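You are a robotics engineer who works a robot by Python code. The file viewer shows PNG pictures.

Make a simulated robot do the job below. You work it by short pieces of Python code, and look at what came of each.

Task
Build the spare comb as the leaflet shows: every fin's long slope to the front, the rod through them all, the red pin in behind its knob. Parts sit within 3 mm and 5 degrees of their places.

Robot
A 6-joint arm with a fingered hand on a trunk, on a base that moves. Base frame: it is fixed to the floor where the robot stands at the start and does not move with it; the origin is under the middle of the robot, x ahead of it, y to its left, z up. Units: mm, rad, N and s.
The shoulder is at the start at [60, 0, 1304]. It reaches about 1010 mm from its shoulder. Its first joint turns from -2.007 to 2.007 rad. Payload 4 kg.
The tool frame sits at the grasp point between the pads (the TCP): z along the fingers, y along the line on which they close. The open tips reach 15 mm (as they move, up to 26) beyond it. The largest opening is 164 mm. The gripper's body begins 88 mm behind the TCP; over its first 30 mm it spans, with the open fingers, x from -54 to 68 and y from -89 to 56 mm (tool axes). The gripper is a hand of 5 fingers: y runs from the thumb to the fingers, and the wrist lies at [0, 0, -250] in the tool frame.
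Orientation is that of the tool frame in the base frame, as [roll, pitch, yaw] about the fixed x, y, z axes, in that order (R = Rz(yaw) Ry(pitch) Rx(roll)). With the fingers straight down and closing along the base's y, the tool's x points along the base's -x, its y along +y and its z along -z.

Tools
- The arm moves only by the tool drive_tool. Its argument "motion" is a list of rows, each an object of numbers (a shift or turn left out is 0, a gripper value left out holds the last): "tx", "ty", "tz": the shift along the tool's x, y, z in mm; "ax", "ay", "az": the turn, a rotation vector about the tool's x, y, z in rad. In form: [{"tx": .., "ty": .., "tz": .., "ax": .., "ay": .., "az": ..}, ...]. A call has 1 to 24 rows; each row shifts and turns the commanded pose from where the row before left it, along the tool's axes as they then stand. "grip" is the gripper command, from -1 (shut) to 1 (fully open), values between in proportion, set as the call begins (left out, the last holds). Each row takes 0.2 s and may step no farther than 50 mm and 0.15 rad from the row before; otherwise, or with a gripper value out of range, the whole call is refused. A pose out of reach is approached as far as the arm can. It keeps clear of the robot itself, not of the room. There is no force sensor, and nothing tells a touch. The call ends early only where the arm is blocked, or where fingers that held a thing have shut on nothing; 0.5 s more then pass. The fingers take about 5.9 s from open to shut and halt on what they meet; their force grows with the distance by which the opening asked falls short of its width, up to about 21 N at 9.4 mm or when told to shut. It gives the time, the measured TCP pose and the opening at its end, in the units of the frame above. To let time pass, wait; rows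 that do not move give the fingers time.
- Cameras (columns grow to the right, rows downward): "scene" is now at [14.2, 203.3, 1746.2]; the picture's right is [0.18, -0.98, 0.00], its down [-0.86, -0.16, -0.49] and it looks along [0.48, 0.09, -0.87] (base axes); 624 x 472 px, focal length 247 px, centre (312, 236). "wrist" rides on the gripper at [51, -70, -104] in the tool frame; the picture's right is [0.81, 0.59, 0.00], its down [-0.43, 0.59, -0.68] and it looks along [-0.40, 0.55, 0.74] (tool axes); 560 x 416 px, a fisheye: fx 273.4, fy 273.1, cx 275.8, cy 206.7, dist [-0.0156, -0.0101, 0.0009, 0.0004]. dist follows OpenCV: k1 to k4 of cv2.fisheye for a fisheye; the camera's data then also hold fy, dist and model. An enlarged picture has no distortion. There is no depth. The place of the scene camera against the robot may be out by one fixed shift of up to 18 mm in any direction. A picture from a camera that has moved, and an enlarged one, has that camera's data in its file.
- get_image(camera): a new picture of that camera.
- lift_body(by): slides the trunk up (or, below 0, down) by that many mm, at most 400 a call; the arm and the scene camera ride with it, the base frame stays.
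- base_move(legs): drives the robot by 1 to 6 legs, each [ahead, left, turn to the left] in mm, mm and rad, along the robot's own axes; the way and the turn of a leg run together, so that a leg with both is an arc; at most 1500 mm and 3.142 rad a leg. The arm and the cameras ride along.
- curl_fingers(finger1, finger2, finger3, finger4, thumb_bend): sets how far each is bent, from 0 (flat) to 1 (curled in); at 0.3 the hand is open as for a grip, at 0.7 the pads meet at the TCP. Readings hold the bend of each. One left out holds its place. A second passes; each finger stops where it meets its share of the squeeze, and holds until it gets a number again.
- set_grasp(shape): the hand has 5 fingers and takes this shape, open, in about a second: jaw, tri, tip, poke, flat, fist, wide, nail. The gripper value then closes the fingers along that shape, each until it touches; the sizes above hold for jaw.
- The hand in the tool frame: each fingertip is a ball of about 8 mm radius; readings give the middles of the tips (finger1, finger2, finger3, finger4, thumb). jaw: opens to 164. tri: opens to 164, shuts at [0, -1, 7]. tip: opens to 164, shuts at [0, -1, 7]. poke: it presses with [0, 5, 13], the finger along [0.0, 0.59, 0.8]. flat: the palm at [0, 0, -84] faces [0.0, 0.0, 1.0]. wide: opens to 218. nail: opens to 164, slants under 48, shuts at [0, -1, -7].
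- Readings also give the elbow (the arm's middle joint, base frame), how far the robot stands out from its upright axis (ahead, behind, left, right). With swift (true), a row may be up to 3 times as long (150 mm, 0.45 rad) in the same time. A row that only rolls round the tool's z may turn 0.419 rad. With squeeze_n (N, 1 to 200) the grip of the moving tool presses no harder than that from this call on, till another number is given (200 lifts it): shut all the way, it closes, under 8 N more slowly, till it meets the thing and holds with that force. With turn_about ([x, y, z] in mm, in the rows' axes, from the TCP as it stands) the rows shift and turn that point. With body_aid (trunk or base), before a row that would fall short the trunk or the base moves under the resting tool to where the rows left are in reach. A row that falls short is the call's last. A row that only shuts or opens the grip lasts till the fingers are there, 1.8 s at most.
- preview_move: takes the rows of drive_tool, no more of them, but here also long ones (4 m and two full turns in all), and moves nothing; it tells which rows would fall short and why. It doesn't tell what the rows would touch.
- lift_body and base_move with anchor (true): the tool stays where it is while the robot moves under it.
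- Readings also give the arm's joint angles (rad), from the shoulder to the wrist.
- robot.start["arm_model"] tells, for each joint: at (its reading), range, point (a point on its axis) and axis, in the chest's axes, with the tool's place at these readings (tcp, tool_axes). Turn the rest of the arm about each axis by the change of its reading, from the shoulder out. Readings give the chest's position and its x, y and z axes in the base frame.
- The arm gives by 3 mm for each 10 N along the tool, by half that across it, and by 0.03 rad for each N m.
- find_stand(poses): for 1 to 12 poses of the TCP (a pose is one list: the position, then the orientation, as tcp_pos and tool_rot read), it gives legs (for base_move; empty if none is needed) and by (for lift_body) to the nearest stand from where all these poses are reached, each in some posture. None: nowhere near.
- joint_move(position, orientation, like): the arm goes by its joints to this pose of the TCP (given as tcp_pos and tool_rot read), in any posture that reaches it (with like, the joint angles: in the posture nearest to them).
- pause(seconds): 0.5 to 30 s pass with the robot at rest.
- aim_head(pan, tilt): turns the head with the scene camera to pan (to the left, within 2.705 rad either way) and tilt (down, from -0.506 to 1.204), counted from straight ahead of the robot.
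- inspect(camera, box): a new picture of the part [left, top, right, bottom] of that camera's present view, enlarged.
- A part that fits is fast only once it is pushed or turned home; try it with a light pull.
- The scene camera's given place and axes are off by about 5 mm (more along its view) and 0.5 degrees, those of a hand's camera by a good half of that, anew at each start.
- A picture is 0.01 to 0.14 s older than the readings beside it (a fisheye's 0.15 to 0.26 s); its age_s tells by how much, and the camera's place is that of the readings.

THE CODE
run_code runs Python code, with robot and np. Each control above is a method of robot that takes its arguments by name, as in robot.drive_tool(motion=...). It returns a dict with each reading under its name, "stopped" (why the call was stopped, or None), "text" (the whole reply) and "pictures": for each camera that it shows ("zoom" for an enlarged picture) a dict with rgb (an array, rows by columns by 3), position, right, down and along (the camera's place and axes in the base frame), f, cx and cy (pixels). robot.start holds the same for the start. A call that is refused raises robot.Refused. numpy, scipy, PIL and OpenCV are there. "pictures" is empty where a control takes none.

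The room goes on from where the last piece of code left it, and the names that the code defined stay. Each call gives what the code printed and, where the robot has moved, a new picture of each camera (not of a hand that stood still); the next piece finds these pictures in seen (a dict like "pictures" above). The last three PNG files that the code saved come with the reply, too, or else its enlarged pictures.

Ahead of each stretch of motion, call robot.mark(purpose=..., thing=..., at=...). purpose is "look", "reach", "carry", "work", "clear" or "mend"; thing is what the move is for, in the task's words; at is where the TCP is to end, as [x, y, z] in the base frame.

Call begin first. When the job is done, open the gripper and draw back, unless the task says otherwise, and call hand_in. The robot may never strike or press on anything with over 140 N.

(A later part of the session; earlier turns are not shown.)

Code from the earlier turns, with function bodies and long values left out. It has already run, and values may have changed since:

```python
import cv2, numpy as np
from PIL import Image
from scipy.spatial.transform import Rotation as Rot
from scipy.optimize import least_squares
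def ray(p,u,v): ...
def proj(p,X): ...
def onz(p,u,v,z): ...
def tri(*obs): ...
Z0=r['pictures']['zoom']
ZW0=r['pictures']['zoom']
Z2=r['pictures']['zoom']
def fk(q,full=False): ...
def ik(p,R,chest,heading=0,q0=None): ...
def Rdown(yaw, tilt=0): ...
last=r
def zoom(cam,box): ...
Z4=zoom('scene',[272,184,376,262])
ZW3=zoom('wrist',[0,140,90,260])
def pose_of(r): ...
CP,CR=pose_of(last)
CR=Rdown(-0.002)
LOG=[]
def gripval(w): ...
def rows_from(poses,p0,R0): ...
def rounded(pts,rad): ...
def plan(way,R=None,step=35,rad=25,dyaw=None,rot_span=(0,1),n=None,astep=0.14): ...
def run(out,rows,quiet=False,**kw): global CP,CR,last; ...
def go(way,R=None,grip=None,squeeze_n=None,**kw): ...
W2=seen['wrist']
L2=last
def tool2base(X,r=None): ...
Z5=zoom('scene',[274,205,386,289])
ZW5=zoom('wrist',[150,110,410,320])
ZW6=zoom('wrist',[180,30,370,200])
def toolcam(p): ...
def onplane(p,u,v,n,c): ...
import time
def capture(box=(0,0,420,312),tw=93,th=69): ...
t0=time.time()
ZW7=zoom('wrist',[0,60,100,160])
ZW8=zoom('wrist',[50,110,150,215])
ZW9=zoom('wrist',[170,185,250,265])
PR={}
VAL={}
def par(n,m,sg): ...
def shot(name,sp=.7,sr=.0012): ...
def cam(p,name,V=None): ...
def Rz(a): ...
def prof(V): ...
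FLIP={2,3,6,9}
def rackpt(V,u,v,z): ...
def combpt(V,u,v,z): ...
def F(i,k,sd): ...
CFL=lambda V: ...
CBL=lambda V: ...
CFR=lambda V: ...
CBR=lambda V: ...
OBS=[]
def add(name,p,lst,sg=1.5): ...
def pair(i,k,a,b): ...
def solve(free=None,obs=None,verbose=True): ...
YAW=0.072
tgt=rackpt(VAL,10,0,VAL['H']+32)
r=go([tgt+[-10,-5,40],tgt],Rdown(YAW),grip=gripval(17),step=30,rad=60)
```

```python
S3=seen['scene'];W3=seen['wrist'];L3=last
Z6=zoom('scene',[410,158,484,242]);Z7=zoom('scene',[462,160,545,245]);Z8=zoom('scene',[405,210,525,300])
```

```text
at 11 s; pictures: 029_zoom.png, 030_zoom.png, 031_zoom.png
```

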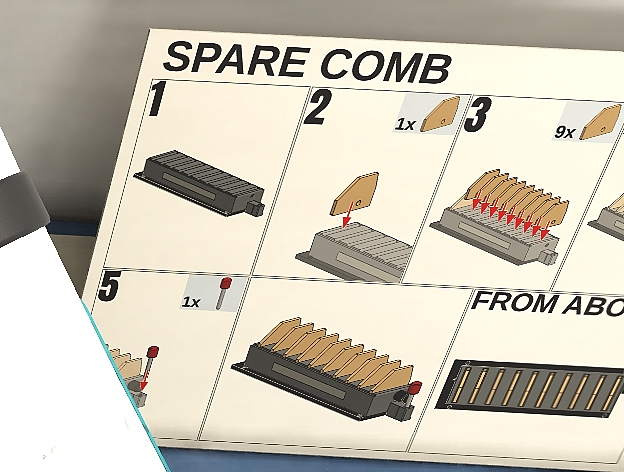

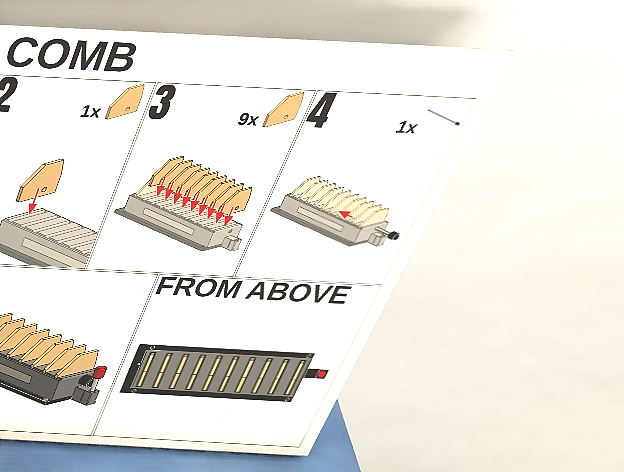

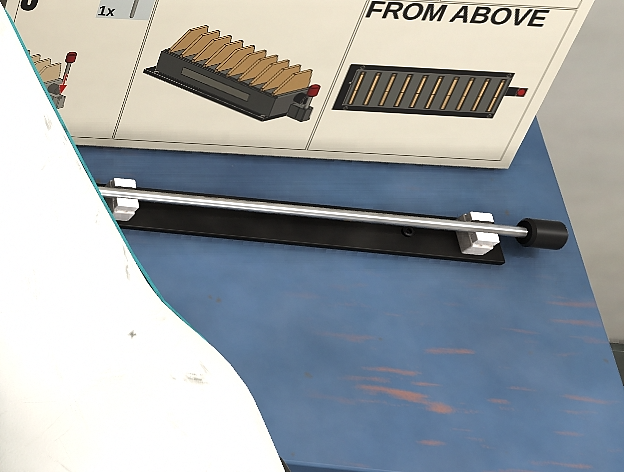

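```python
Z9=zoom('scene',[270,215,374,293]);ZW10=zoom('wrist',[170,0,355,185]);ZW11=zoom('wrist',[225,120,355,250])
```

```text
at 11 s; pictures: 032_zoom.png, 033_zoom.png, 034_zoom.png
```

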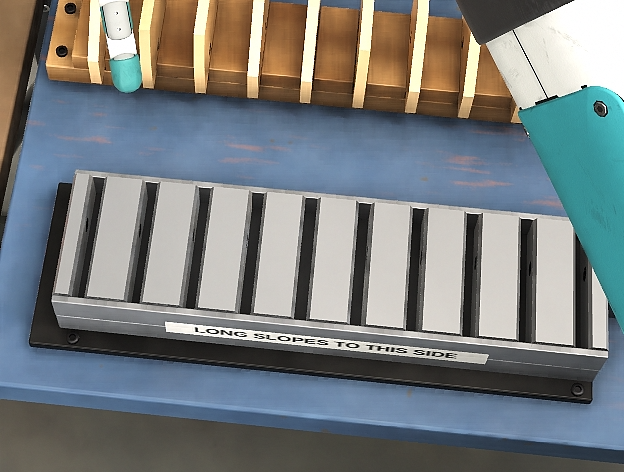

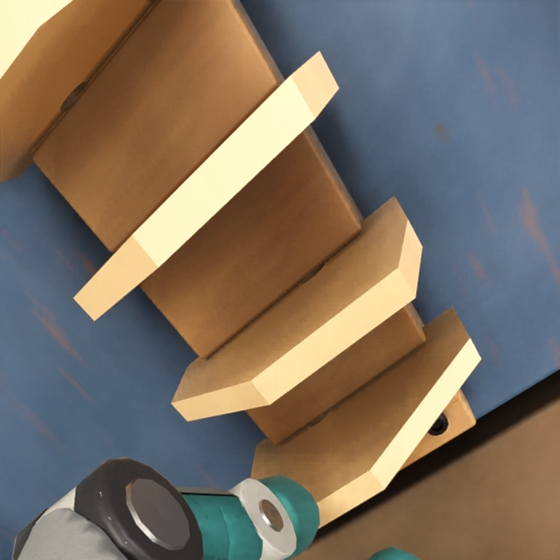

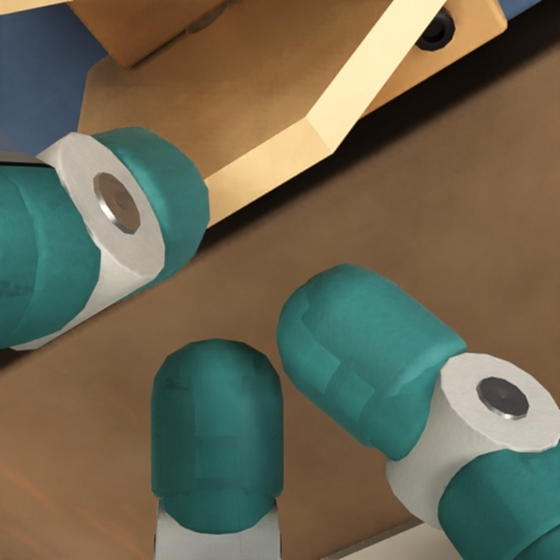

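```python
add('W3',ZW10,pair(3,'h2',(319,51),(339,88))+pair(3,'ub',(291,77),(314,120))+pair(3,'ua',(133,234),(158,268))+pair(3,'h1',(73,298),(95,321))
 +[(F(2,'b2',-1),(394,196)),(F(2,'b1',-1),(190,362))]+pair(2,'h2',(409,223),(422,248))+pair(2,'ub',(399,266),(415,298))+pair(2,'ua',(251,380),(269,404))+pair(2,'h1',(171,404),(187,421))
 +[(F(1,'b1',-1),(452,308)),(F(1,'b2',-1),(255,448))]+pair(1,'h1',(470,338),(481,358))+pair(1,'ua',(370,470),(385,489)))
add('W3',ZW11,pair(1,'ua',(306,118),(332,153))+[(F(1,'b2',-1),(89,70))])
add('S3',Z9,[(CFL,(51,299)),(CBL,(76,170)),(CFR,(608,356))])
const=lambda X:(lambda V:np.array(X,float))
OBS.append(('Wt',toolcam(ZW11),[(const(L3['fingertips'][2]),(217.5,404)),(const(L3['fingertips'][1]),(345,333)),(const(L3['fingertips'][4]),(134,203))],5))
OBS.append(('Wt',toolcam(ZW5),[(const(L2['fingertips'][2]),(271.5,286)),(const(L2['fingertips'][1]),(350,245)),(const(L2['fingertips'][4]),(217,162))],3))
solve()
for l in LOG: print(l[0],l[2]['tcp_pos'],np.array(l[3]['position'])-l[1]@np.array([51,-70,-104.]))
print(proj(toolcam(ZW11),L3['fingertips']),ZW11['f'])
print(rackpt(VAL,10,0,VAL['H']),[VAL[f'W3_{i}'] for i in range(6)])
```

```text
W2 0.7 1.2 | W2 1.3 2.8 | W2 1.3 2.4 | W1 1.1 2.0 | S0 0.5 0.9 | S1 0.5 0.7 | S2 0.6 1.2 | W2 1.1 1.3 | S0 1.3 1.3 | W0 1.0 1.3 | W3 1.7 5.6 | W3 1.0 1.5 | S3 0.4 0.5 | Wt 7.1 9.0 | Wt 4.3 6.3 | 
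rx=485.9±1, ry=736.9±1, rz=868.6±2, ryaw=0.07079±0.003, rp=36.18±0.1, L=81.99±0.4, H=64.94±0.3, h1=28.49±0.3, h2=36.61±0.7, ua=-4.956±0.1, ub=35.08±0.2, t=6.957±0.09, cx=316.1±1, cy=706.1±5, cz=902.4±3, cyaw=0.07249±0.004, cp=34.58±1, cW=44.94±0.4, cE=14.45±5, cE2=14±5, w0=-0.6659±0.4, w1=-2.514±0.4, w2=4.642±2, w3=-0.006306±0.002, w4=-0.000503±0.002, w5=0.001053±0.002, s0=-4.748±4, s1=6.284±5, s2=-6.904±4, s3=0.0009583±0.006, s4=6.054e-05±0.004, s5=-0.001297±0.003, fu1=-0.09798±0.3, fv1=-0.1128±0.2, fu2=-0.07352±0.3, fv2=-0.02725±0.1, fu3=0.03512±0.3, fv3=0.1469±0.2, fu4=-0.1311±0.4, fv4=-0.01045±0.2, fu5=0.01205±0.3, fv5=0.06266±0.1, fu6=0.1032±0.3, fv6=0.02629±0.1, fu7=0.0426±0.3, fv7=-0.01245±0.1, fu8=-0.07538±0.4, fv8=-0.0109±0.2, fu9=0.1455±0.4, fv9=-0.05752±0.2, fu10=0.03604±0.4, fv10=0.0009432±0.2
Traceback (most recent call last):
  File "code17", line 11, in <module>
    for l in LOG: print(l[0],l[2]['tcp_pos'],np.array(l[3]['position'])-l[1]@np.array([51,-70,-104.]))
                                                      ~~~~^^^^^^^^^^^^
KeyError: 'position'
at 11 s; pictures: none, as the robot has not moved
```

```python
def TIP(L,i,name):
    X=tool2base(L['fingertips'][i],L)
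    return lambda V:X
add('S3',Z9,[(TIP(L3,0,'W3'),(128,78))],2.5)
add('S2',Z5,[(TIP(L2,0,'W2'),(168,387)),(TIP(L2,1,'W2'),(95,232)),(TIP(L2,3,'W2'),(211,45))],2.5)
solve()
for l,W in zip(LOG,(W2,W3)): print(l[0],l[2]['tcp_pos'],np.array(W['position'])-pose_of(l[2])[1]@np.array([51,-70,-104.]))
print(proj(toolcam(ZW11),L3['fingertips']),proj(cam(toolcam(ZW11),'Wt'),L3['fingertips']),ZW11['f'])
print(rackpt(VAL,10,0,VAL['H']),np.array([VAL[f'W3_{i}'] for i in range(6)]),np.array([VAL[f'W2_{i}'] for i in range(6)]))
def draw(p,name,polys,fn,circles=[],scale=2,V=None):
    c=cam(p,name,V) if name else p
    im=cv2.resize(np.ascontiguousarray(p['rgb']),None,fx=scale,fy=scale,interpolation=cv2.INTER_CUBIC)
    for P in polys:
        col=(255,0,0)
        if isinstance(P,tuple): P,col=P
        uv=proj(c,P)*scale
        cv2.polylines(im,[np.round(uv*16).astype(np.int32)],True,col,1,cv2.LINE_AA,4)
    for X,rad in circles:
        d=np.array(X)-c['position'];d/=np.linalg.norm(d);a=np.cross(d,[1,0,0]);a/=np.linalg.norm(a);b=np.cross(d,a)
        uv=proj(c,[np.array(X)+rad*(a*np.cos(t)+b*np.sin(t)) for t in np.linspace(0,6.283,40)])*scale
        cv2.polylines(im,[np.round(uv*16).astype(np.int32)],True,(255,255,0),1,cv2.LINE_AA,4)
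    Image.fromarray(im).save(fn)
draw(toolcam(ZW11),'Wt',[],'o1.png',[(L3['fingertips'][i],8) for i in (1,2,4)])
```

```text
W2 0.7 1.2 | W2 1.3 2.8 | W2 1.3 2.3 | W1 1.1 2.0 | S0 0.6 0.9 | S1 0.5 0.7 | S2 0.6 1.3 | W2 1.3 1.4 | S0 1.2 1.4 | W0 1.1 1.3 | W3 1.7 5.6 | W3 1.0 1.5 | S3 0.5 0.5 | Wt 7.2 9.0 | Wt 4.3 6.1 | S3 1.7 1.7 | S2 1.4 2.2 | 
rx=486±1, ry=737±1, rz=868.6±2, ryaw=0.07081±0.003, rp=36.18±0.1, L=81.99±0.4, H=64.94±0.3, h1=28.49±0.3, h2=36.6±0.7, ua=-4.957±0.1, ub=35.09±0.2, t=6.958±0.09, cx=316.3±1, cy=706.4±5, cz=902.2±2, cyaw=0.07262±0.003, cp=34.59±1, cW=44.95±0.4, cE=14.48±5, cE2=14±5, w0=-0.6734±0.4, w1=-2.497±0.4, w2=4.718±2, w3=-0.006359±0.002, w4=-0.0005224±0.002, w5=0.0009717±0.002, s0=-4.602±3, s1=4.925±4, s2=-7.039±3, s3=-0.0002704±0.004, s4=-0.0002101±0.004, s5=-0.001193±0.003, fu1=-0.1015±0.3, fv1=-0.1127±0.2, fu2=-0.07634±0.3, fv2=-0.02759±0.1, fu3=0.03226±0.3, fv3=0.1471±0.2, fu4=-0.1268±0.4, fv4=-0.01033±0.2, fu5=0.01352±0.3, fv5=0.06269±0.1, fu6=0.1033±0.3, fv6=0.02659±0.1, fu7=0.04393±0.3, fv7=-0.01274±0.1, fu8=-0.07372±0.4, fv8=-0.01117±0.2, fu9=0.1457±0.4, fv9=-0.05715±0.2, fu10=0.03629±0.4, fv10=0.0008197±0.2
[ 310.  650. 1030.] [311.9, 649.2, 1026.0] [ 310.669  648.733 1027.549]
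[495.388 735.391 971.865] [494.6, 735.2, 969.9] [495.269 734.033 969.949]
[[1264.416 -739.547]
 [ 328.202  316.689]
 [ 212.255  384.555]
 [-610.563  580.425]
 [ 134.552  196.963]] [[1360.472 -794.871]
 [ 337.928  327.354]
 [ 217.811  396.62 ]
 [-629.73   599.047]
 [ 137.726  204.967]] 1109.1
[496.009 737.688 933.581] [-0.038 -0.305 -0.002  0.     0.     0.   ] [ 0.084  0.508 -0.697  0.     0.001  0.   ]
at 11 s; pictures: o1.png
```

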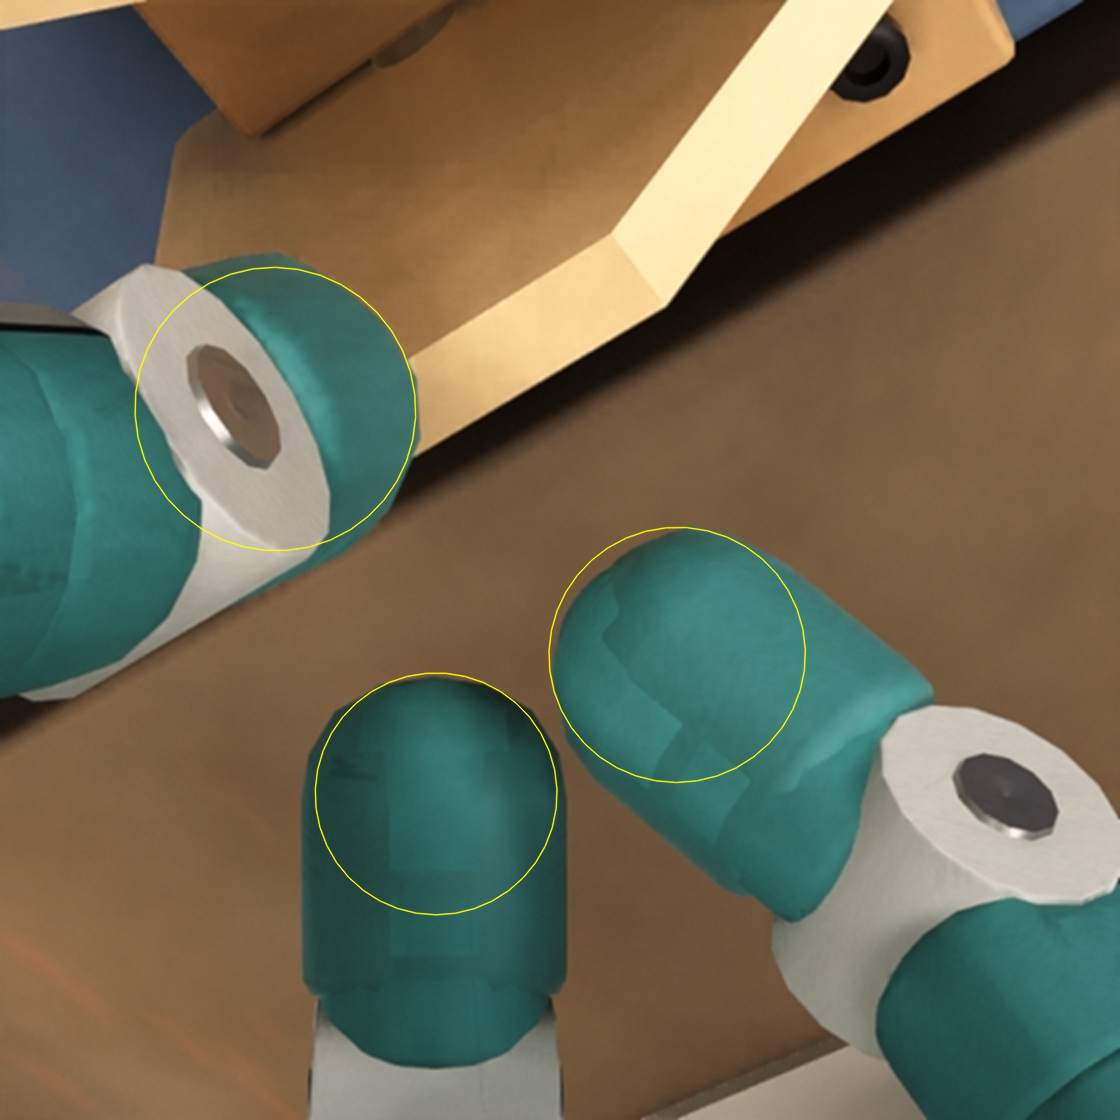

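```python
OBS[:]=[o for o in OBS if o[0]!='Wt']
OBS.append(('Wt',toolcam(ZW11),[(const(L3['fingertips'][2]),(217.5,399)),(const(L3['fingertips'][1]),(341,330)),(const(L3['fingertips'][4]),(138,203))],4))
solve(verbose=False);print({k:round(VAL[k],3) for k in('rx','ry','rz','w0','w1','w2')})
OFF=np.array([-0.4,-0.9,-1.9])  # measured minus commanded
GU=6
tgt=rackpt(VAL,GU,1.5,VAL['H']-0.5)
print(tgt)
robot.mark(purpose='reach',thing='first fin',at=tgt.tolist())
r=go([tgt-OFF+[0,0,20],tgt-OFF],Rdown(0.071),step=12,rad=10)
print(r['fingertips'])
ZW12=zoom('wrist',[200,50,390,240]);L4=last
def finpoly(V,i,sd): return np.array([F(i,k,sd)(V) for k in prof(V)])
draw(ZW12,'W4',[finpoly(VAL,1,-1),finpoly(VAL,2,-1),finpoly(VAL,2,1)],'o1.png')
```

```text
{'rx': np.float64(485.963), 'ry': np.float64(736.694), 'rz': np.float64(868.939), 'w0': np.float64(-0.798), 'w1': np.float64(-2.539), 'w2': np.float64(4.311)}
[491.842 738.614 933.374]
t 12.9 rows 4 cmd [492.242 739.514 935.274] err [-0.442  0.086  0.926] rot err [-0.004 -0.     0.004] open 16.5 stopped None
[[106.5, -35.2, -6.0], [8.9, 12.7, 7.3], [-10.1, 13.2, 6.8], [-113.6, -36.7, -10.7], [0.1, -16.4, 7.3]]
at 13 s; pictures: scene, wrist, o1.png
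```

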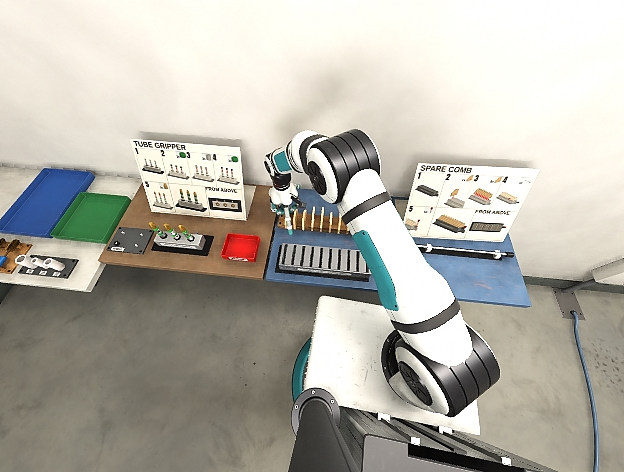

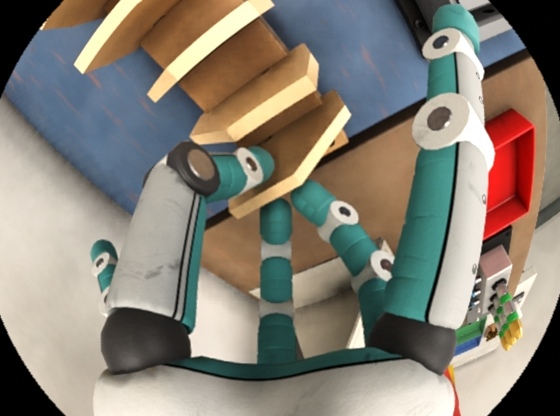

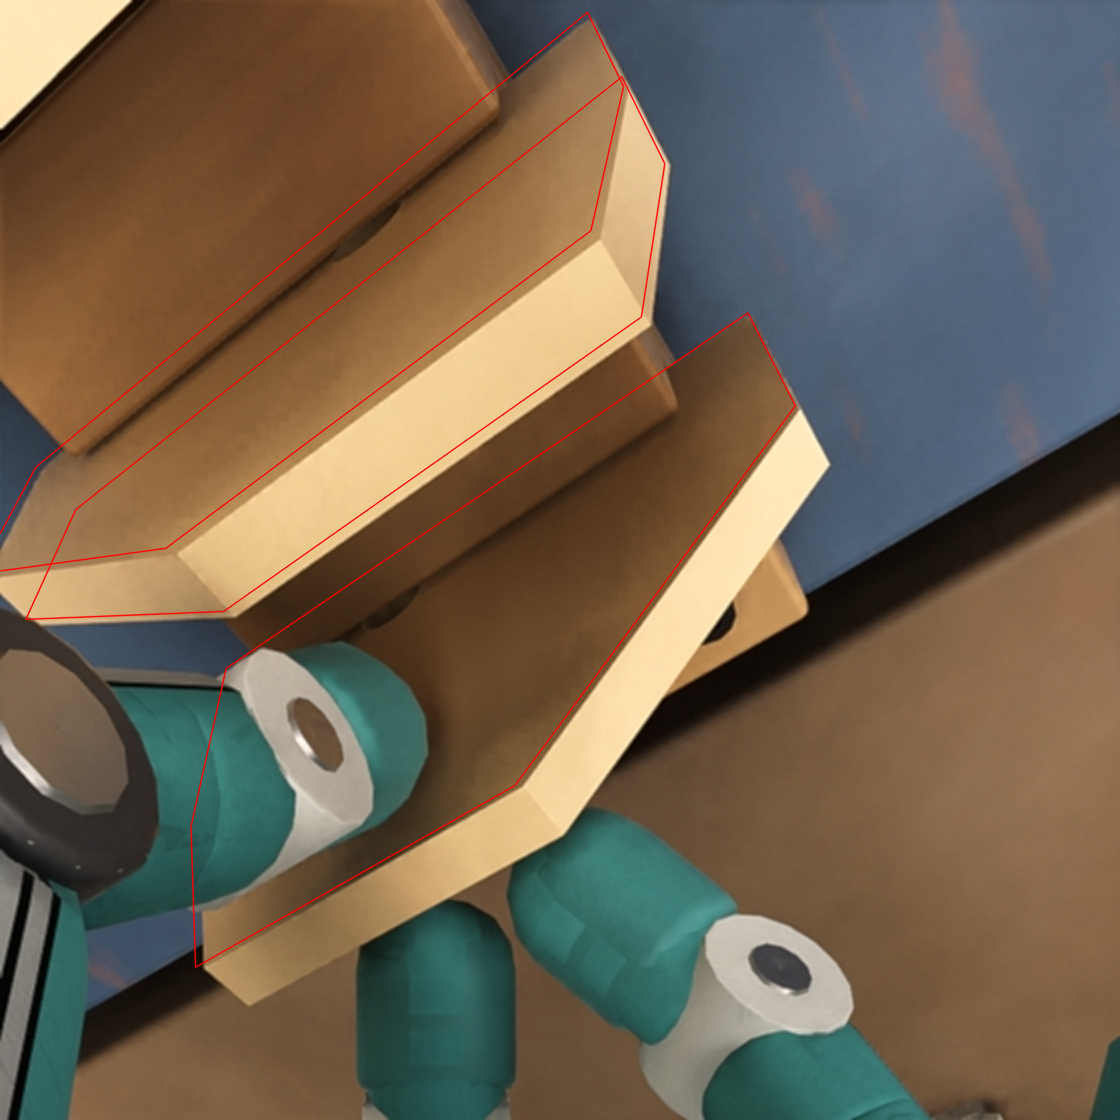

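```python
half=lambda l:[(f,(a[0]/2,a[1]/2)) for f,a in l]
add('W4',ZW12,half([(F(2,'b2',-1),(590,21)),(F(1,'b1',-1),(751,316))]+pair(2,'h2',(626,87),(670,168))+pair(2,'ub',(599,239),(651,323))+pair(2,'ua',(176,553),(235,617))+pair(1,'h1',(800,409),(829,464))+pair(1,'ua',(523,786),(563,834))+pair(1,'ub',(204,968),(250,1006))))
solve()
def tool_from_cam(c):
    t=cam(toolcam(c),'Wt');Rt=np.array([t['right'],t['down'],t['along']]).T;Rc=np.array([c['right'],c['down'],c['along']]).T
    R=Rc@Rt.T;return c['position']-R@t['position'],R
def torack(X): return (np.array(X)-rackpt(VAL,0,0,0))@Rz(VAL['ryaw'])
def tocomb(X): return (np.array(X)-combpt(VAL,0,0,0))@Rz(VAL['cyaw'])
for z,n,l in((ZW9,'W2',LOG[0]),(ZW11,'W3',LOG[1]),(ZW12,'W4',LOG[2])):
    p,R=tool_from_cam(cam(z,n));print(p-l[0],Rot.from_matrix(R@l[1].T).as_rotvec())
print(torack(p),torack(np.array(last['fingertips'])@R.T+p))
```

```text
W2 0.7 1.2 | W2 1.3 2.9 | W2 1.3 2.3 | W1 1.1 2.0 | S0 0.5 0.9 | S1 0.5 0.7 | S2 0.6 1.3 | W2 1.3 1.4 | S0 1.2 1.4 | W0 1.1 1.3 | W3 1.7 5.7 | W3 1.1 1.4 | S3 0.5 0.5 | S3 1.7 1.7 | S2 1.4 2.3 | Wt 3.2 3.5 | W4 1.0 2.7 | 
rx=485.7±0.9, ry=736.9±1, rz=868.9±2, ryaw=0.0719±0.002, rp=36.19±0.1, L=81.94±0.3, H=64.97±0.3, h1=28.54±0.3, h2=35.97±0.6, ua=-4.952±0.1, ub=35.07±0.2, t=6.992±0.08, cx=316±1, cy=706.3±5, cz=902.5±2, cyaw=0.07321±0.003, cp=34.6±1, cW=44.95±0.4, cE=14.48±5, cE2=14±5, w0=-0.9461±0.4, w1=-2.467±0.4, w2=4.058±2, w3=-0.006048±0.002, w4=0.0004614±0.002, w5=0.001082±0.002, s0=-4.659±3, s1=4.537±4, s2=-7.568±3, s3=-0.0007331±0.004, s4=-9.355e-05±0.004, s5=-0.001716±0.003, fu1=-0.08318±0.3, fv1=-0.1176±0.2, fu2=-0.01531±0.3, fv2=-0.0118±0.1, fu3=0.05292±0.3, fv3=0.1356±0.2, fu4=-0.1168±0.4, fv4=-0.01972±0.2, fu5=-0.00594±0.3, fv5=0.06168±0.1, fu6=0.08857±0.3, fv6=0.03209±0.1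, fu7=0.01179±0.3, fv7=-0.008812±0.1, fu8=-0.1054±0.4, fv8=-0.0008969±0.2, fu9=0.1556±0.4, fv9=-0.07007±0.2, fu10=0.01471±0.4, fv10=0.002181±0.2
[ 0.726 -0.281 -3.033] [-0.001 -0.001 -0.002]
[-0.276 -1.251 -2.082] [-0.003 -0.001  0.003]
[ 1.111 -0.628  0.262] [-0.004 -0.     0.004]
[ 7.787  1.404 66.673] [[-98.609 -34.089  72.798]
 [ -1.15   14.048  59.322]
 [ 17.848  14.607  59.822]
 [121.494 -34.914  77.535]
 [  7.737 -15.025  59.439]]
at 13 s; pictures: none, as the robot has not moved
```

```python
def grip_to(g,dz=0,n=1,**kw):
    out=([(CP+[0,0,dz],CR)] if dz else [])+[(CP+[0,0,dz],CR)]*n
    return run(out,rows_from(out,CP,CR),grip=g,**kw)
r=grip_to(-1,dz=-2,squeeze_n=12)
print(r['fingertips'],r['bend'])
ZW13=zoom('wrist',[200,50,390,240]);L5=last
draw(ZW13,'W5',[finpoly(VAL,1,-1),finpoly(VAL,2,-1),finpoly(VAL,2,1)],'o1.png')
```

```text
t 13.8 rows 2 cmd [492.242 739.514 933.274] err [ 0.058 -0.214  0.926] rot err [-0.004 -0.     0.004] open 1.5 stopped None
[[111.0, -36.4, -9.4], [7.2, 8.3, 8.2], [-6.4, 8.4, 8.5], [-113.6, -36.7, -10.7], [0.1, -12.0, 8.6]] [0.0, 0.68, 0.68, 0.0, 0.69]
at 14 s; pictures: scene, wrist, o1.png
```

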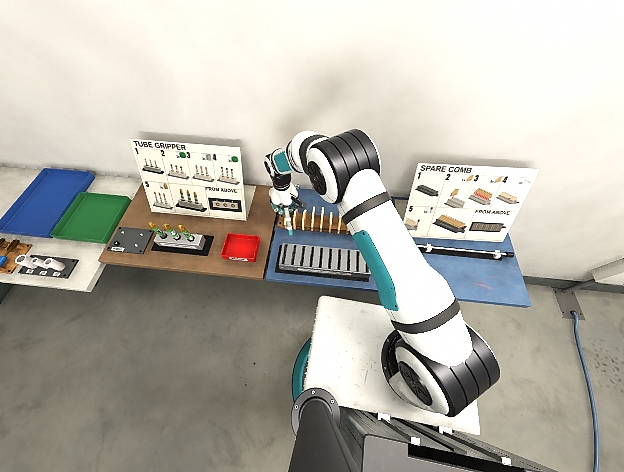

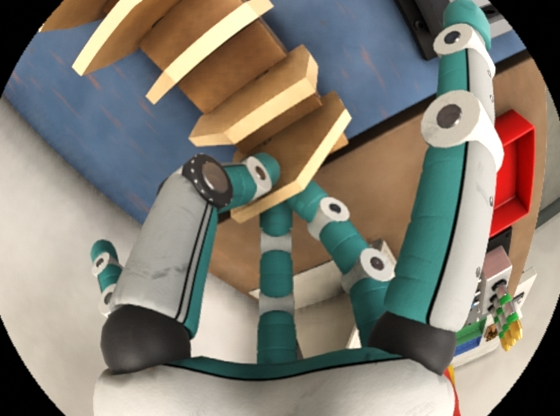

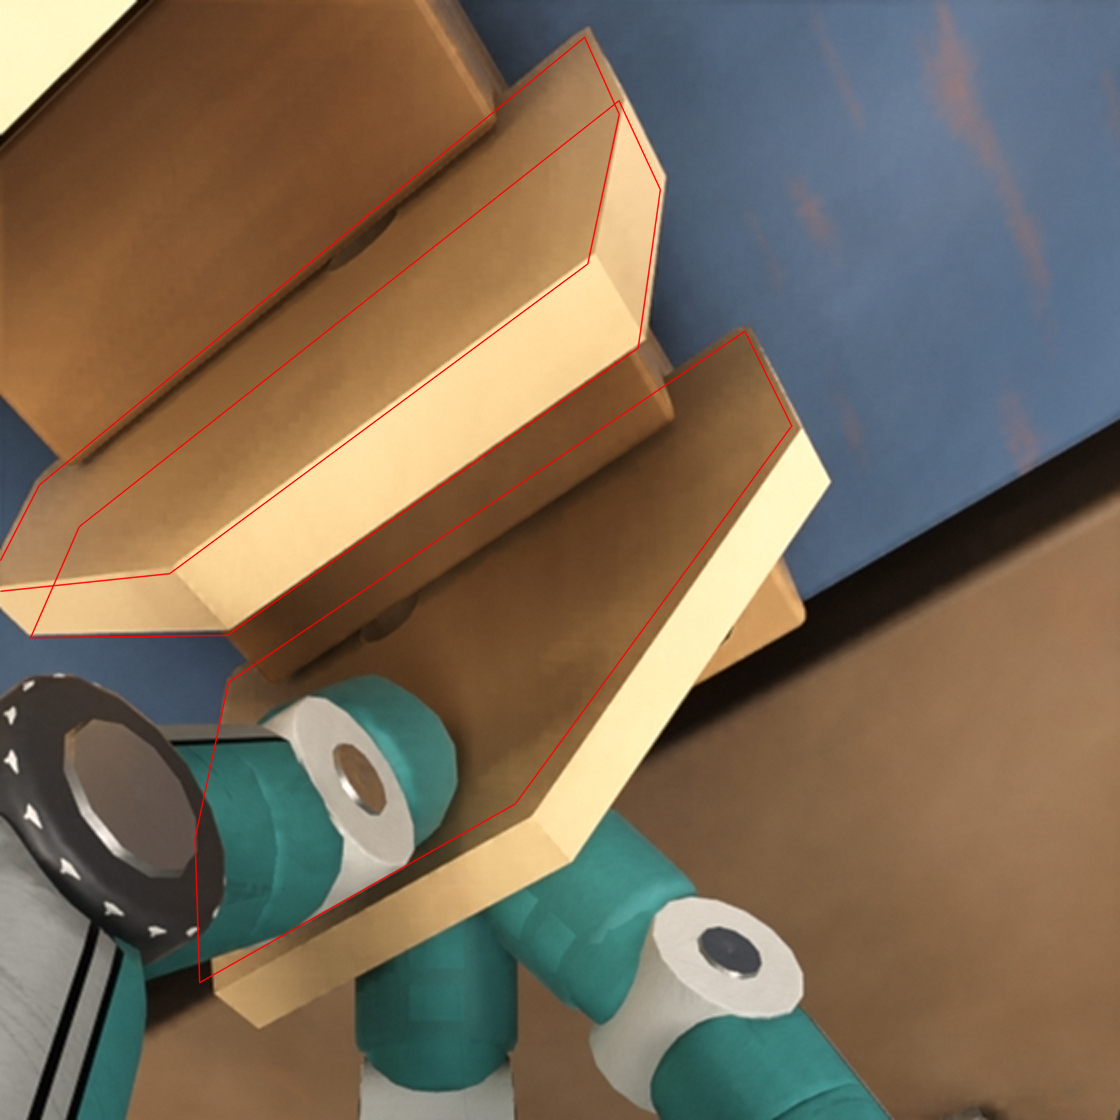

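```python
def rect(p,name,f,a,b,sc,fn=None,grid=10):
    A,B=np.meshgrid(np.arange(a[0],a[1],np.sign(a[1]-a[0])/sc),np.arange(b[0],b[1],np.sign(b[1]-b[0])/sc))
    o=f(0,0);ea=f(1,0)-o;eb=f(0,1)-o
    X=o+A.reshape(-1,1)*ea+B.reshape(-1,1)*eb
    uv=proj(cam(p,name) if name else p,X).reshape(A.shape+(2,)).astype(np.float32)-0.5
    im=cv2.remap(np.ascontiguousarray(p['rgb']),uv[...,0],uv[...,1],cv2.INTER_CUBIC)
    if fn:
        g=im.copy()
        for x in np.arange(np.ceil(min(a)/grid)*grid,max(a),grid):
            c=int(round(abs(x-a[0])*sc));g[::6,c:c+1]=(255,0,0);cv2.putText(g,f'{x:g}',(c+1,10),0,.35,(255,255,0))
        for y in np.arange(np.ceil(min(b)/grid)*grid,max(b),grid):
            c=int(round(abs(y-b[0])*sc));g[c:c+1,::6]=(255,0,0);cv2.putText(g,f'{y:g}',(0,c-2),0,.35,(255,255,0))
        Image.fromarray(g).save(fn)
    return im,A,B
top=lambda v,u:combpt(VAL,u,v,0)
im,A,B=rect(ZW6,'W2',top,(25,-125),(55,-55),8,'o1.png')
from scipy.signal import find_peaks
from scipy.ndimage import gaussian_filter1d, map_coordinates, gaussian_filter
def edges1d(pr,x,sig=2,th=.8):
    g=gaussian_filter1d(pr,sig,order=1);i,_=find_peaks(abs(g),height=th);return [(round(float(x[k]),1),round(float(g[k]),1)) for k in i]
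print(edges1d(im[abs(B[:,0]+5)<20].mean((0,2)),A[0]))
im,A,B=rect(Z9,'S3',top,(25,-335),(55,-55),4,'o2.png',20)
print(edges1d(im[abs(B[:,0]+15)<15].mean((0,2)),A[0],1,4))
```

```text
[(15.1, 7.7), (6.8, -7.2), (2.9, -7.5), (-0.2, -0.9), (-4.8, 16.5), (-27.8, -8.4), (-31.1, -7.6), (-33.5, -1.3), (-38.6, 10.5), (-39.6, 11.6), (-62.4, -9.7), (-65.2, -8.4), (-66.8, -1.7), (-72.8, 8.9), (-74.1, 14.7), (-96.9, -11.4), (-99.4, -7.4), (-101.8, -1.1), (-106.9, 9.2), (-108.8, 16.2)]
[(23.5, -22.9), (22.5, 4.1), (15.8, -5.5), (14.8, 36.2), (13.2, 27.6), (12.2, -4.5), (6.0, 4.3), (5.0, -26.7), (3.8, 4.3), (2.5, -15.7), (-1.2, -10.1), (-4.2, -4.2), (-5.2, 26.9), (-6.0, -6.5), (-6.8, 36.3), (-7.8, -6.2), (-28.5, 4.9), (-29.5, -29.0), (-30.5, 5.9), (-31.8, -15.1), (-34.8, -13.7), (-38.5, -4.1), (-39.5, 26.8), (-40.2, -8.9), (-41.2, 39.8), (-42.2, -6.3), (-63.0, 4.8), (-64.0, -28.6), (-65.0, 6.5), (-66.2, -13.6), (-68.2, -18.6), (-73.8, 25.0), (-74.8, -11.2), (-75.8, 39.9), (-76.5, -6.4), (-97.2, 4.9), (-98.2, -31.7), (-99.2, 7.2), (-100.2, -4.2), (-101.5, -29.4), (-102.5, 4.9), (-108.0, 24.2), (-109.0, -10.6), (-110.0, 42.9), (-111.0, -7.2), (-131.8, 5.5), (-132.8, -31.3), (-133.8, 10.0), (-135.0, -36.6), (-135.8, 5.5), (-142.2, 25.4), (-143.5, -10.2), (-144.5, 43.4), (-145.5, -6.6), (-166.2, 5.0), (-167.0, -32.1), (-168.0, 11.2), (-169.0, -36.3), (-170.0, 5.6), (-174.8, -4.5), (-175.8, 27.8), (-176.8, -5.0), (-178.0, -8.1), (-178.8, 44.8), (-179.8, -7.4), (-200.5, 6.7), (-201.5, -38.6), (-202.5, 11.5), (-203.2, -34.6), (-204.2, 5.2), (-209.2, 14.7), (-211.0, 7.9), (-212.2, -9.4), (-213.2, 47.5), (-214.2, -7.1), (-235.0, 5.8), (-236.0, -35.4), (-236.8, 11.2), (-237.5, -35.7), (-238.5, 5.0), (-242.5, 10.6), (-245.2, 12.3), (-246.8, -7.8), (-247.8, 48.2), (-248.5, -7.8), (-269.2, 6.1),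 (-270.2, -39.0), (-271.0, 9.1), (-271.8, -35.9), (-272.8, 4.2), (-275.8, 9.7), (-279.5, 15.5), (-281.0, -11.7), (-282.0, 55.0), (-283.0, -7.1), (-303.8, 11.6), (-304.5, -49.5), (-305.2, 7.8), (-306.0, -29.1), (-307.2, 5.0), (-309.2, 4.0), (-313.8, 17.5), (-315.2, -9.4), (-316.2, 46.0), (-317.5, -5.4), (-324.5, -20.1), (-326.0, -30.9), (-327.0, 4.7)]
at 14 s; pictures: o1.png, o2.png
```

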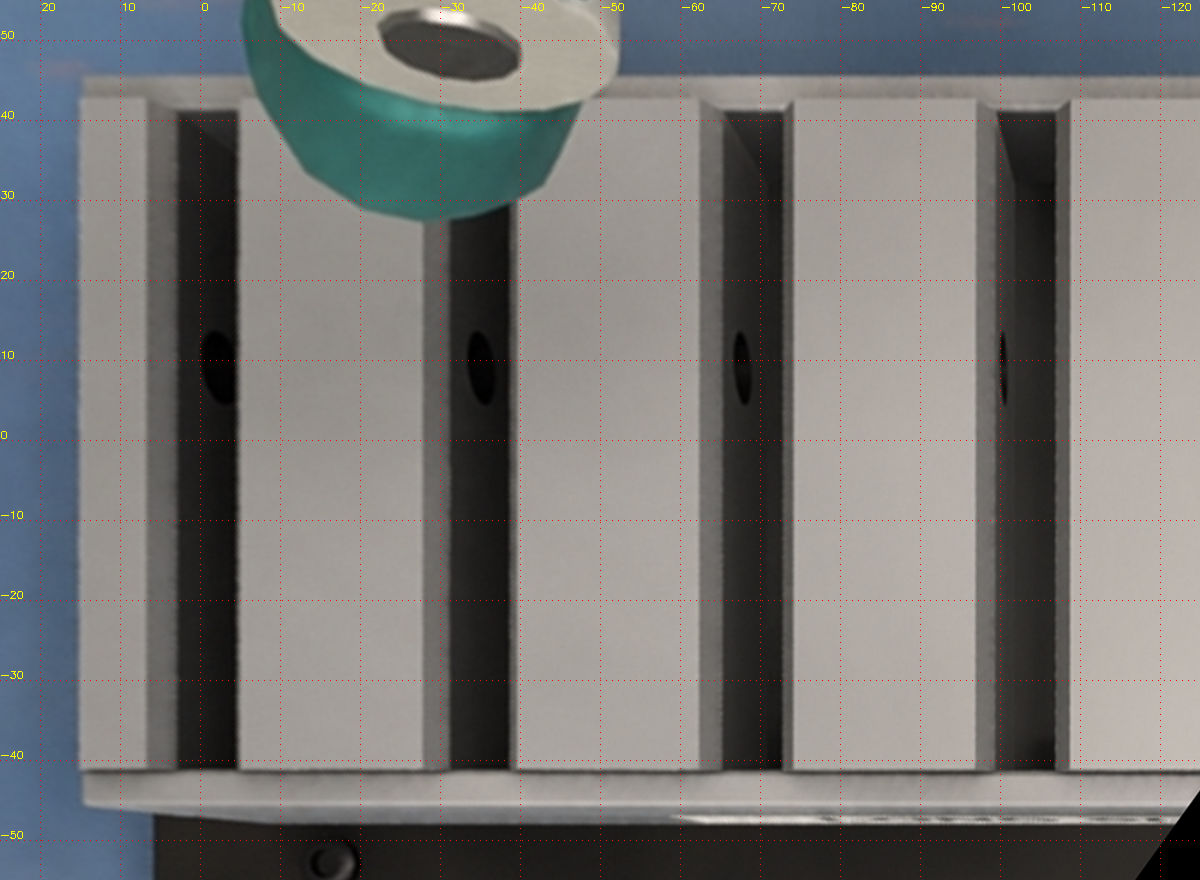

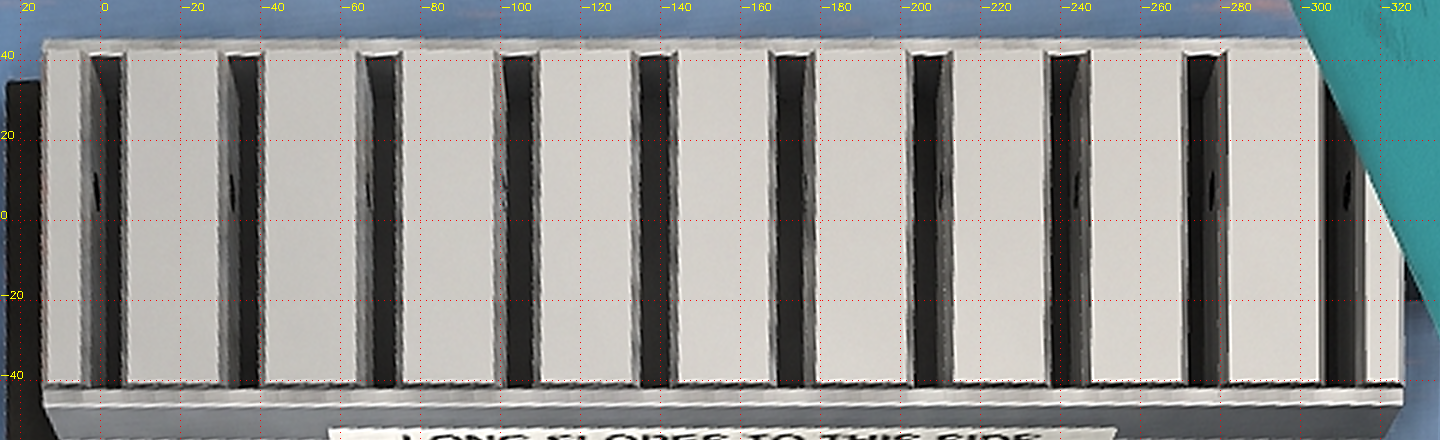

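```python
PR['cp']=(34.42,.1);PR['cE']=(14.15,.15);VAL['cp']=34.42;VAL['cE']=14.15
solve(verbose=False);print({k:round(float(VAL[k]),3) for k in('cx','cy','cz','cyaw','cp','cE')})
tgt=combpt(VAL,7.5,1.8,64.7+11)
robot.mark(purpose='carry',thing='first fin',at=combpt(VAL,7.5,1.8,38).tolist())
r=go([CP+[0,0,62],[tgt[0],tgt[1],CP[2]+62],tgt],Rdown(0.073),step=28,rad=30)
print(r['fingertips'])
ZW14=zoom('wrist',[200,40,400,240]);L6=last
def slotpoly(V,i,w=5.85,l=42.5): return np.array([combpt(V,a*l,-(i-1)*V['cp']+b*w,0) for a,b in((-1,-1),(-1,1),(1,1),(1,-1))])
draw(ZW14,'W6',[slotpoly(VAL,i) for i in(1,2,3)],'o1.png')
```

```text
{'cx': 315.774, 'cy': 705.914, 'cz': 903.724, 'cyaw': 0.073, 'cp': 34.476, 'cE': 14.177}
t 16.5 rows 11 cmd [323.123 708.256 979.424] err [ 0.477 -1.656  0.176] rot err [-0.004 -0.     0.002] open 5.1 stopped None
[[98.4, -31.3, 0.6], [6.0, 8.6, 6.0], [-5.9, 8.7, 7.4], [-99.5, -33.1, -0.4], [-0.4, -10.1, 5.6]]
at 16 s; pictures: scene, wrist, o1.png
```

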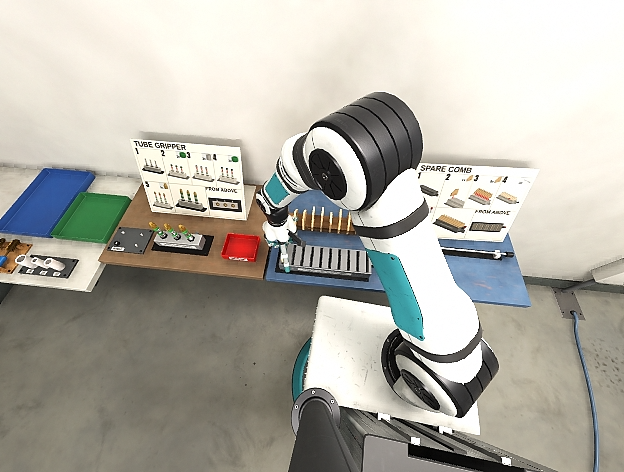

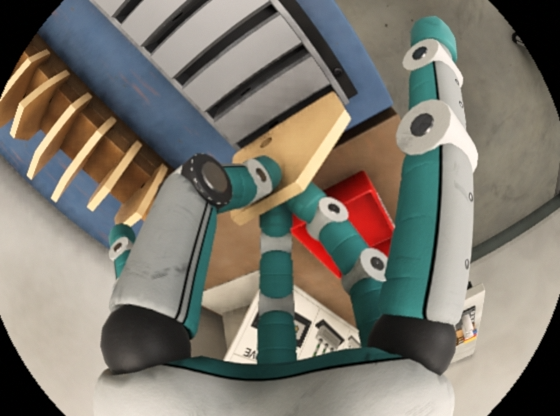

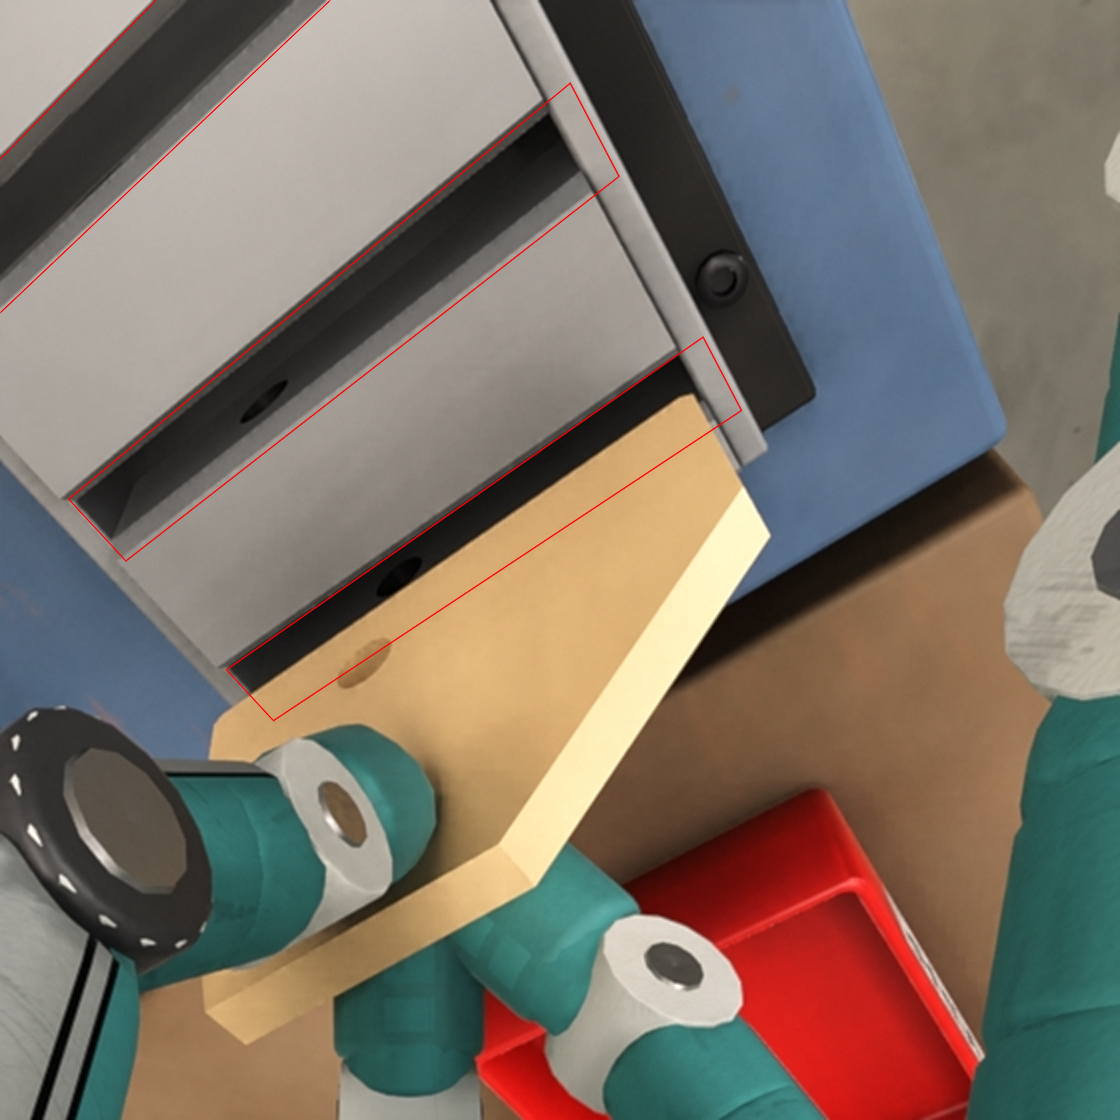

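```python
def samples(a,b,n,m=.08): return np.array(a,float)+np.linspace(m,1-m,n)[:,None]*(np.array(b,float)-np.array(a,float))
def search(img,uv,nrm,R,mode,bad=None):
    ts=np.arange(-R,R+.01,.5);tan=np.stack([-nrm[:,1],nrm[:,0]],1);out=np.full(len(uv),np.nan)
    P=uv[:,None,None,:]+ts[None,:,None,None]*nrm[:,None,None,:]+np.arange(-2,3)[None,None,:,None]*tan[:,None,None,:]-.5
    pr=np.stack([map_coordinates(img[...,c],[P[...,1],P[...,0]],order=1,mode='nearest') for c in range(3)],-1).mean(2)
    ok=((P[...,0]>1)&(P[...,0]<img.shape[1]-2)&(P[...,1]>1)&(P[...,1]<img.shape[0]-2)).all((1,2))
    if bad is not None: ok&=map_coordinates(bad.astype(float),[uv[:,1],uv[:,0]],order=0,mode='nearest')<.5
    g=gaussian_filter1d(pr,1.6,axis=1,order=1,mode='nearest')
    for i in np.where(ok)[0]:
        if mode=='any': m=np.linalg.norm(g[i],axis=1);k=np.argmax(m*np.exp(-.5*(ts/R)**2))
        elif mode=='blue': m=g[i,:,2]-g[i,:,0];k=np.argmax(m)
        elif mode=='drop': m=-g[i].mean(1);k=np.argmax(m)
        else:
            m=-g[i].mean(1);pk,_=find_peaks(m,height=max(2,.25*m.max()))
            if not len(pk): continue
            k=pk[0]
        if m[k]<1.2 or k in(0,len(ts)-1): continue
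        dd=m[k-1]-2*m[k]+m[k+1]
        out[i]=ts[k]+(np.clip(.25*(m[k-1]-m[k+1])/dd,-.5,.5) if dd<0 else 0)
    return out
def track(views,edges,o0,R0,sig,Rs=(14,9,5,3),x0=None):
    """views: [(cam,badmask)]; edges: (a,b,n,mode,dir3d) in object frame; returns pose"""
    x=np.zeros(6) if x0 is None else np.array(x0,float);sig=np.array(sig,float)
    W=lambda x,X:(X@Rot.from_rotvec(x[3:]).as_matrix().T+x[:3])@R0.T+o0
    for R in Rs:
        D=[]
        for c,bad in views:
            img=c['rgb'].astype(float);Xs=[];Us=[];Ns=[]
            for a,b,n,mode,dr in edges:
                X=samples(a,b,n,.08 if n>3 else .3);uv=proj(c,W(x,X));t=proj(c,W(x,X+(np.array(b)-a)*.01))-uv;t/=np.linalg.norm(t,axis=1)[:,None]
                nr=np.stack([-t[:,1],t[:,0]],1)
                if dr is not None: nr*=np.sign(((proj(c,W(x,X+.1*np.array(dr)))-uv)*nr).sum(1))[:,None]
                d=search(img,uv,nr,R,mode,bad);k=np.isfinite(d)
                Xs.append(X[k]);Us.append(uv[k]+d[k,None]*nr[k]);Ns.append(nr[k])
            D.append((c,np.concatenate(Xs),np.concatenate(Us),np.concatenate(Ns)))
        rs=lambda x:np.concatenate([((proj(c,W(x,X))-U)*N).sum(1) for c,X,U,N in D])
        def f(x):
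            e=rs(x);s=max(.7,R/5);return np.r_[np.sign(e)*s*np.sqrt(np.log1p((e/s)**2)),x/sig]
        x=least_squares(f,x,x_scale=[1,1,1,.01,.01,.01]).x
    e=rs(x)
    return o0+R0@x[:3],R0@Rot.from_rotvec(x[3:]).as_matrix(),x,(len(e),int((abs(e)<1).sum()),round(float(np.median(abs(e))),2)),D
FP=dict(b1=(-41,0),h1=(-41,28.5),ua=(-4.95,65),ub=(35.05,65),h2=(41,36),b2=(41,0))
fp=lambda k,sd:np.array([FP[k][0],sd*3.5,FP[k][1]])
def finedges(piv):
    E=[(fp('b1',-1),fp('b2',-1),24),(fp('b1',-1)+[0,0,3],fp('h1',-1),10),(fp('h1',-1),fp('ua',-1),14),(fp('ua',-1),fp('ub',-1),12),(fp('ub',-1),fp('h2',-1),10),(fp('h2',-1),fp('b2',-1)+[0,0,2],14),
       (fp('h1',1),fp('ua',1),14),(fp('ua',1),fp('ub',1),14)]+[(fp(k,-1),fp(k,1),3) for k in('h1','ua','ub')]
    return [(a-piv,b-piv,n,'any',None) for a,b,n in E]
def handmask(z):
    """thumb and finger 1, from their known places in the tool frame"""
    c=cam(toolcam(z),'Wt');m=np.zeros(z['rgb'].shape[:2],np.uint8);ft=np.array(last['fingertips'])
    th=ft[4]*[0,1,0]+[0,0,7]
    for a,b,rad in((th,th+[0,-14,-20],10.5),(th+[0,-14,-20],th+[0,-36,-48],11.5),(th+[0,-36,-48],[0,-48,-90],12),(ft[0],[88,-28,-50],13)):
        for X in samples(a,b,14,0):
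            uv=proj(c,X)[0];d=(X-c['position'])@c['along']
            if d>15 and abs(uv).max()<5000: cv2.circle(m,(int(uv[0]),int(uv[1])),int(rad*c['f']/d),1,-1)
    return m>0
def woodmask(z,dil=7):
    im=z['rgb'].astype(int);m=((im[...,0]-im[...,2])>38)&(im[...,1]>im[...,2]+12)
    return cv2.dilate(m.astype(np.uint8),np.ones((2*dil+1,)*2,np.uint8))>0
def combedges(i,slots):
    E=[];cp=VAL['cp'];v0=-(i-1)*cp
    for j in slots:
        v=-(j-1)*cp-v0
        E.append((np.array([-40,v-5.85,0]),np.array([40,v-5.85,0]),16,'first',[0,1,0]))
        if j!=i: E.append((np.array([-40,v+5.85,0]),np.array([40,v+5.85,0]),16,'first',[0,-1,0]))
    lo=max(-75,-9*cp-14-v0)
    E.append((np.array([45.,10,0]),np.array([45.,lo,0]),20,'blue',[1,0,0]))
    E.append((np.array([-45.,10,0]),np.array([-45.,lo,0]),20,'drop',[-1,0,0]))
    if i>=8: E.append((np.array([-43.,-9*cp-14.15-v0,0]),np.array([43.,-9*cp-14.15-v0,0]),16,'first',[0,-1,0]))
    return E
PIV=np.array([7.,0,57])
def hover_measure(i,z=None,fn='o1.png',yoff=-1.3):
    z=z or zoom('wrist',[150,0,390,240])
    c=cam(z,'Wx');hm=handmask(z);Rc=Rz(VAL['cyaw']);so=combpt(VAL,0,-(i-1)*VAL['cp'],0)
    o,R,x,st,D=track([(c,hm|woodmask(z,5))],combedges(i,range(i,min(i+3,11))),so,Rc,[2,2,2,.002,.002,.004],Rs=(12,8,5,4))
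    tp,tR=tool_from_cam(c)
    fo,fR,fx,fst,fD=track([(c,hm)],finedges(PIV),tp+tR@[0,yoff,7.5],tR@np.diag([-1,1,-1.]),[3,2,3,.05,.05,.05],Rs=(12,8,5,3))
    b=[(fo+fR@(fp(k,0)-PIV)-o)@R for k in('b1','b2')];rv=Rot.from_matrix(R.T@fR).as_rotvec()
    print('comb fit',x,st,'| fin fit',fx,fst);print('fin bottom front',b[0]+[41,0,0],'rear',b[1]-[41,0,0],'rot',rv,'grasp pt',(fo-o)@R-[7,0,0],'| tool err',(tp-o)@R-(CP-so)@Rc)
    if fn:
        P=[fo+(np.array([fp(k,sd) for k in FP])-PIV)@fR.T for sd in(-1,1)]
        P+=[((slotpoly(VAL,j,l=45)-so)@Rc@R.T+o,(0,255,0)) for j in range(i,min(i+3,11))]
        draw(c,None,P,fn,scale=1.5)
    return dict(b=np.array(b),rv=rv,g=(fo-o)@R,R=R,z=z,x=x,fx=fx,st=st,fst=fst)
M=hover_measure(1)
```

```text
comb fit [ 1.533 -0.243 -1.133 -0.001 -0.001 -0.002] (118, 113, 0.3) | fin fit [-0.55   1.739  0.596 -0.033 -0.01   0.002] (97, 90, 0.17)
fin bottom front [ 0.535 -2.174 14.413] rear [ 0.53  -1.839 15.227] rot [-0.037 -0.01   0.004] grasp pt [-0.042  0.136 71.847] | tool err [ 0.006 -2.073  3.053]
at 16 s; pictures: o1.png
```

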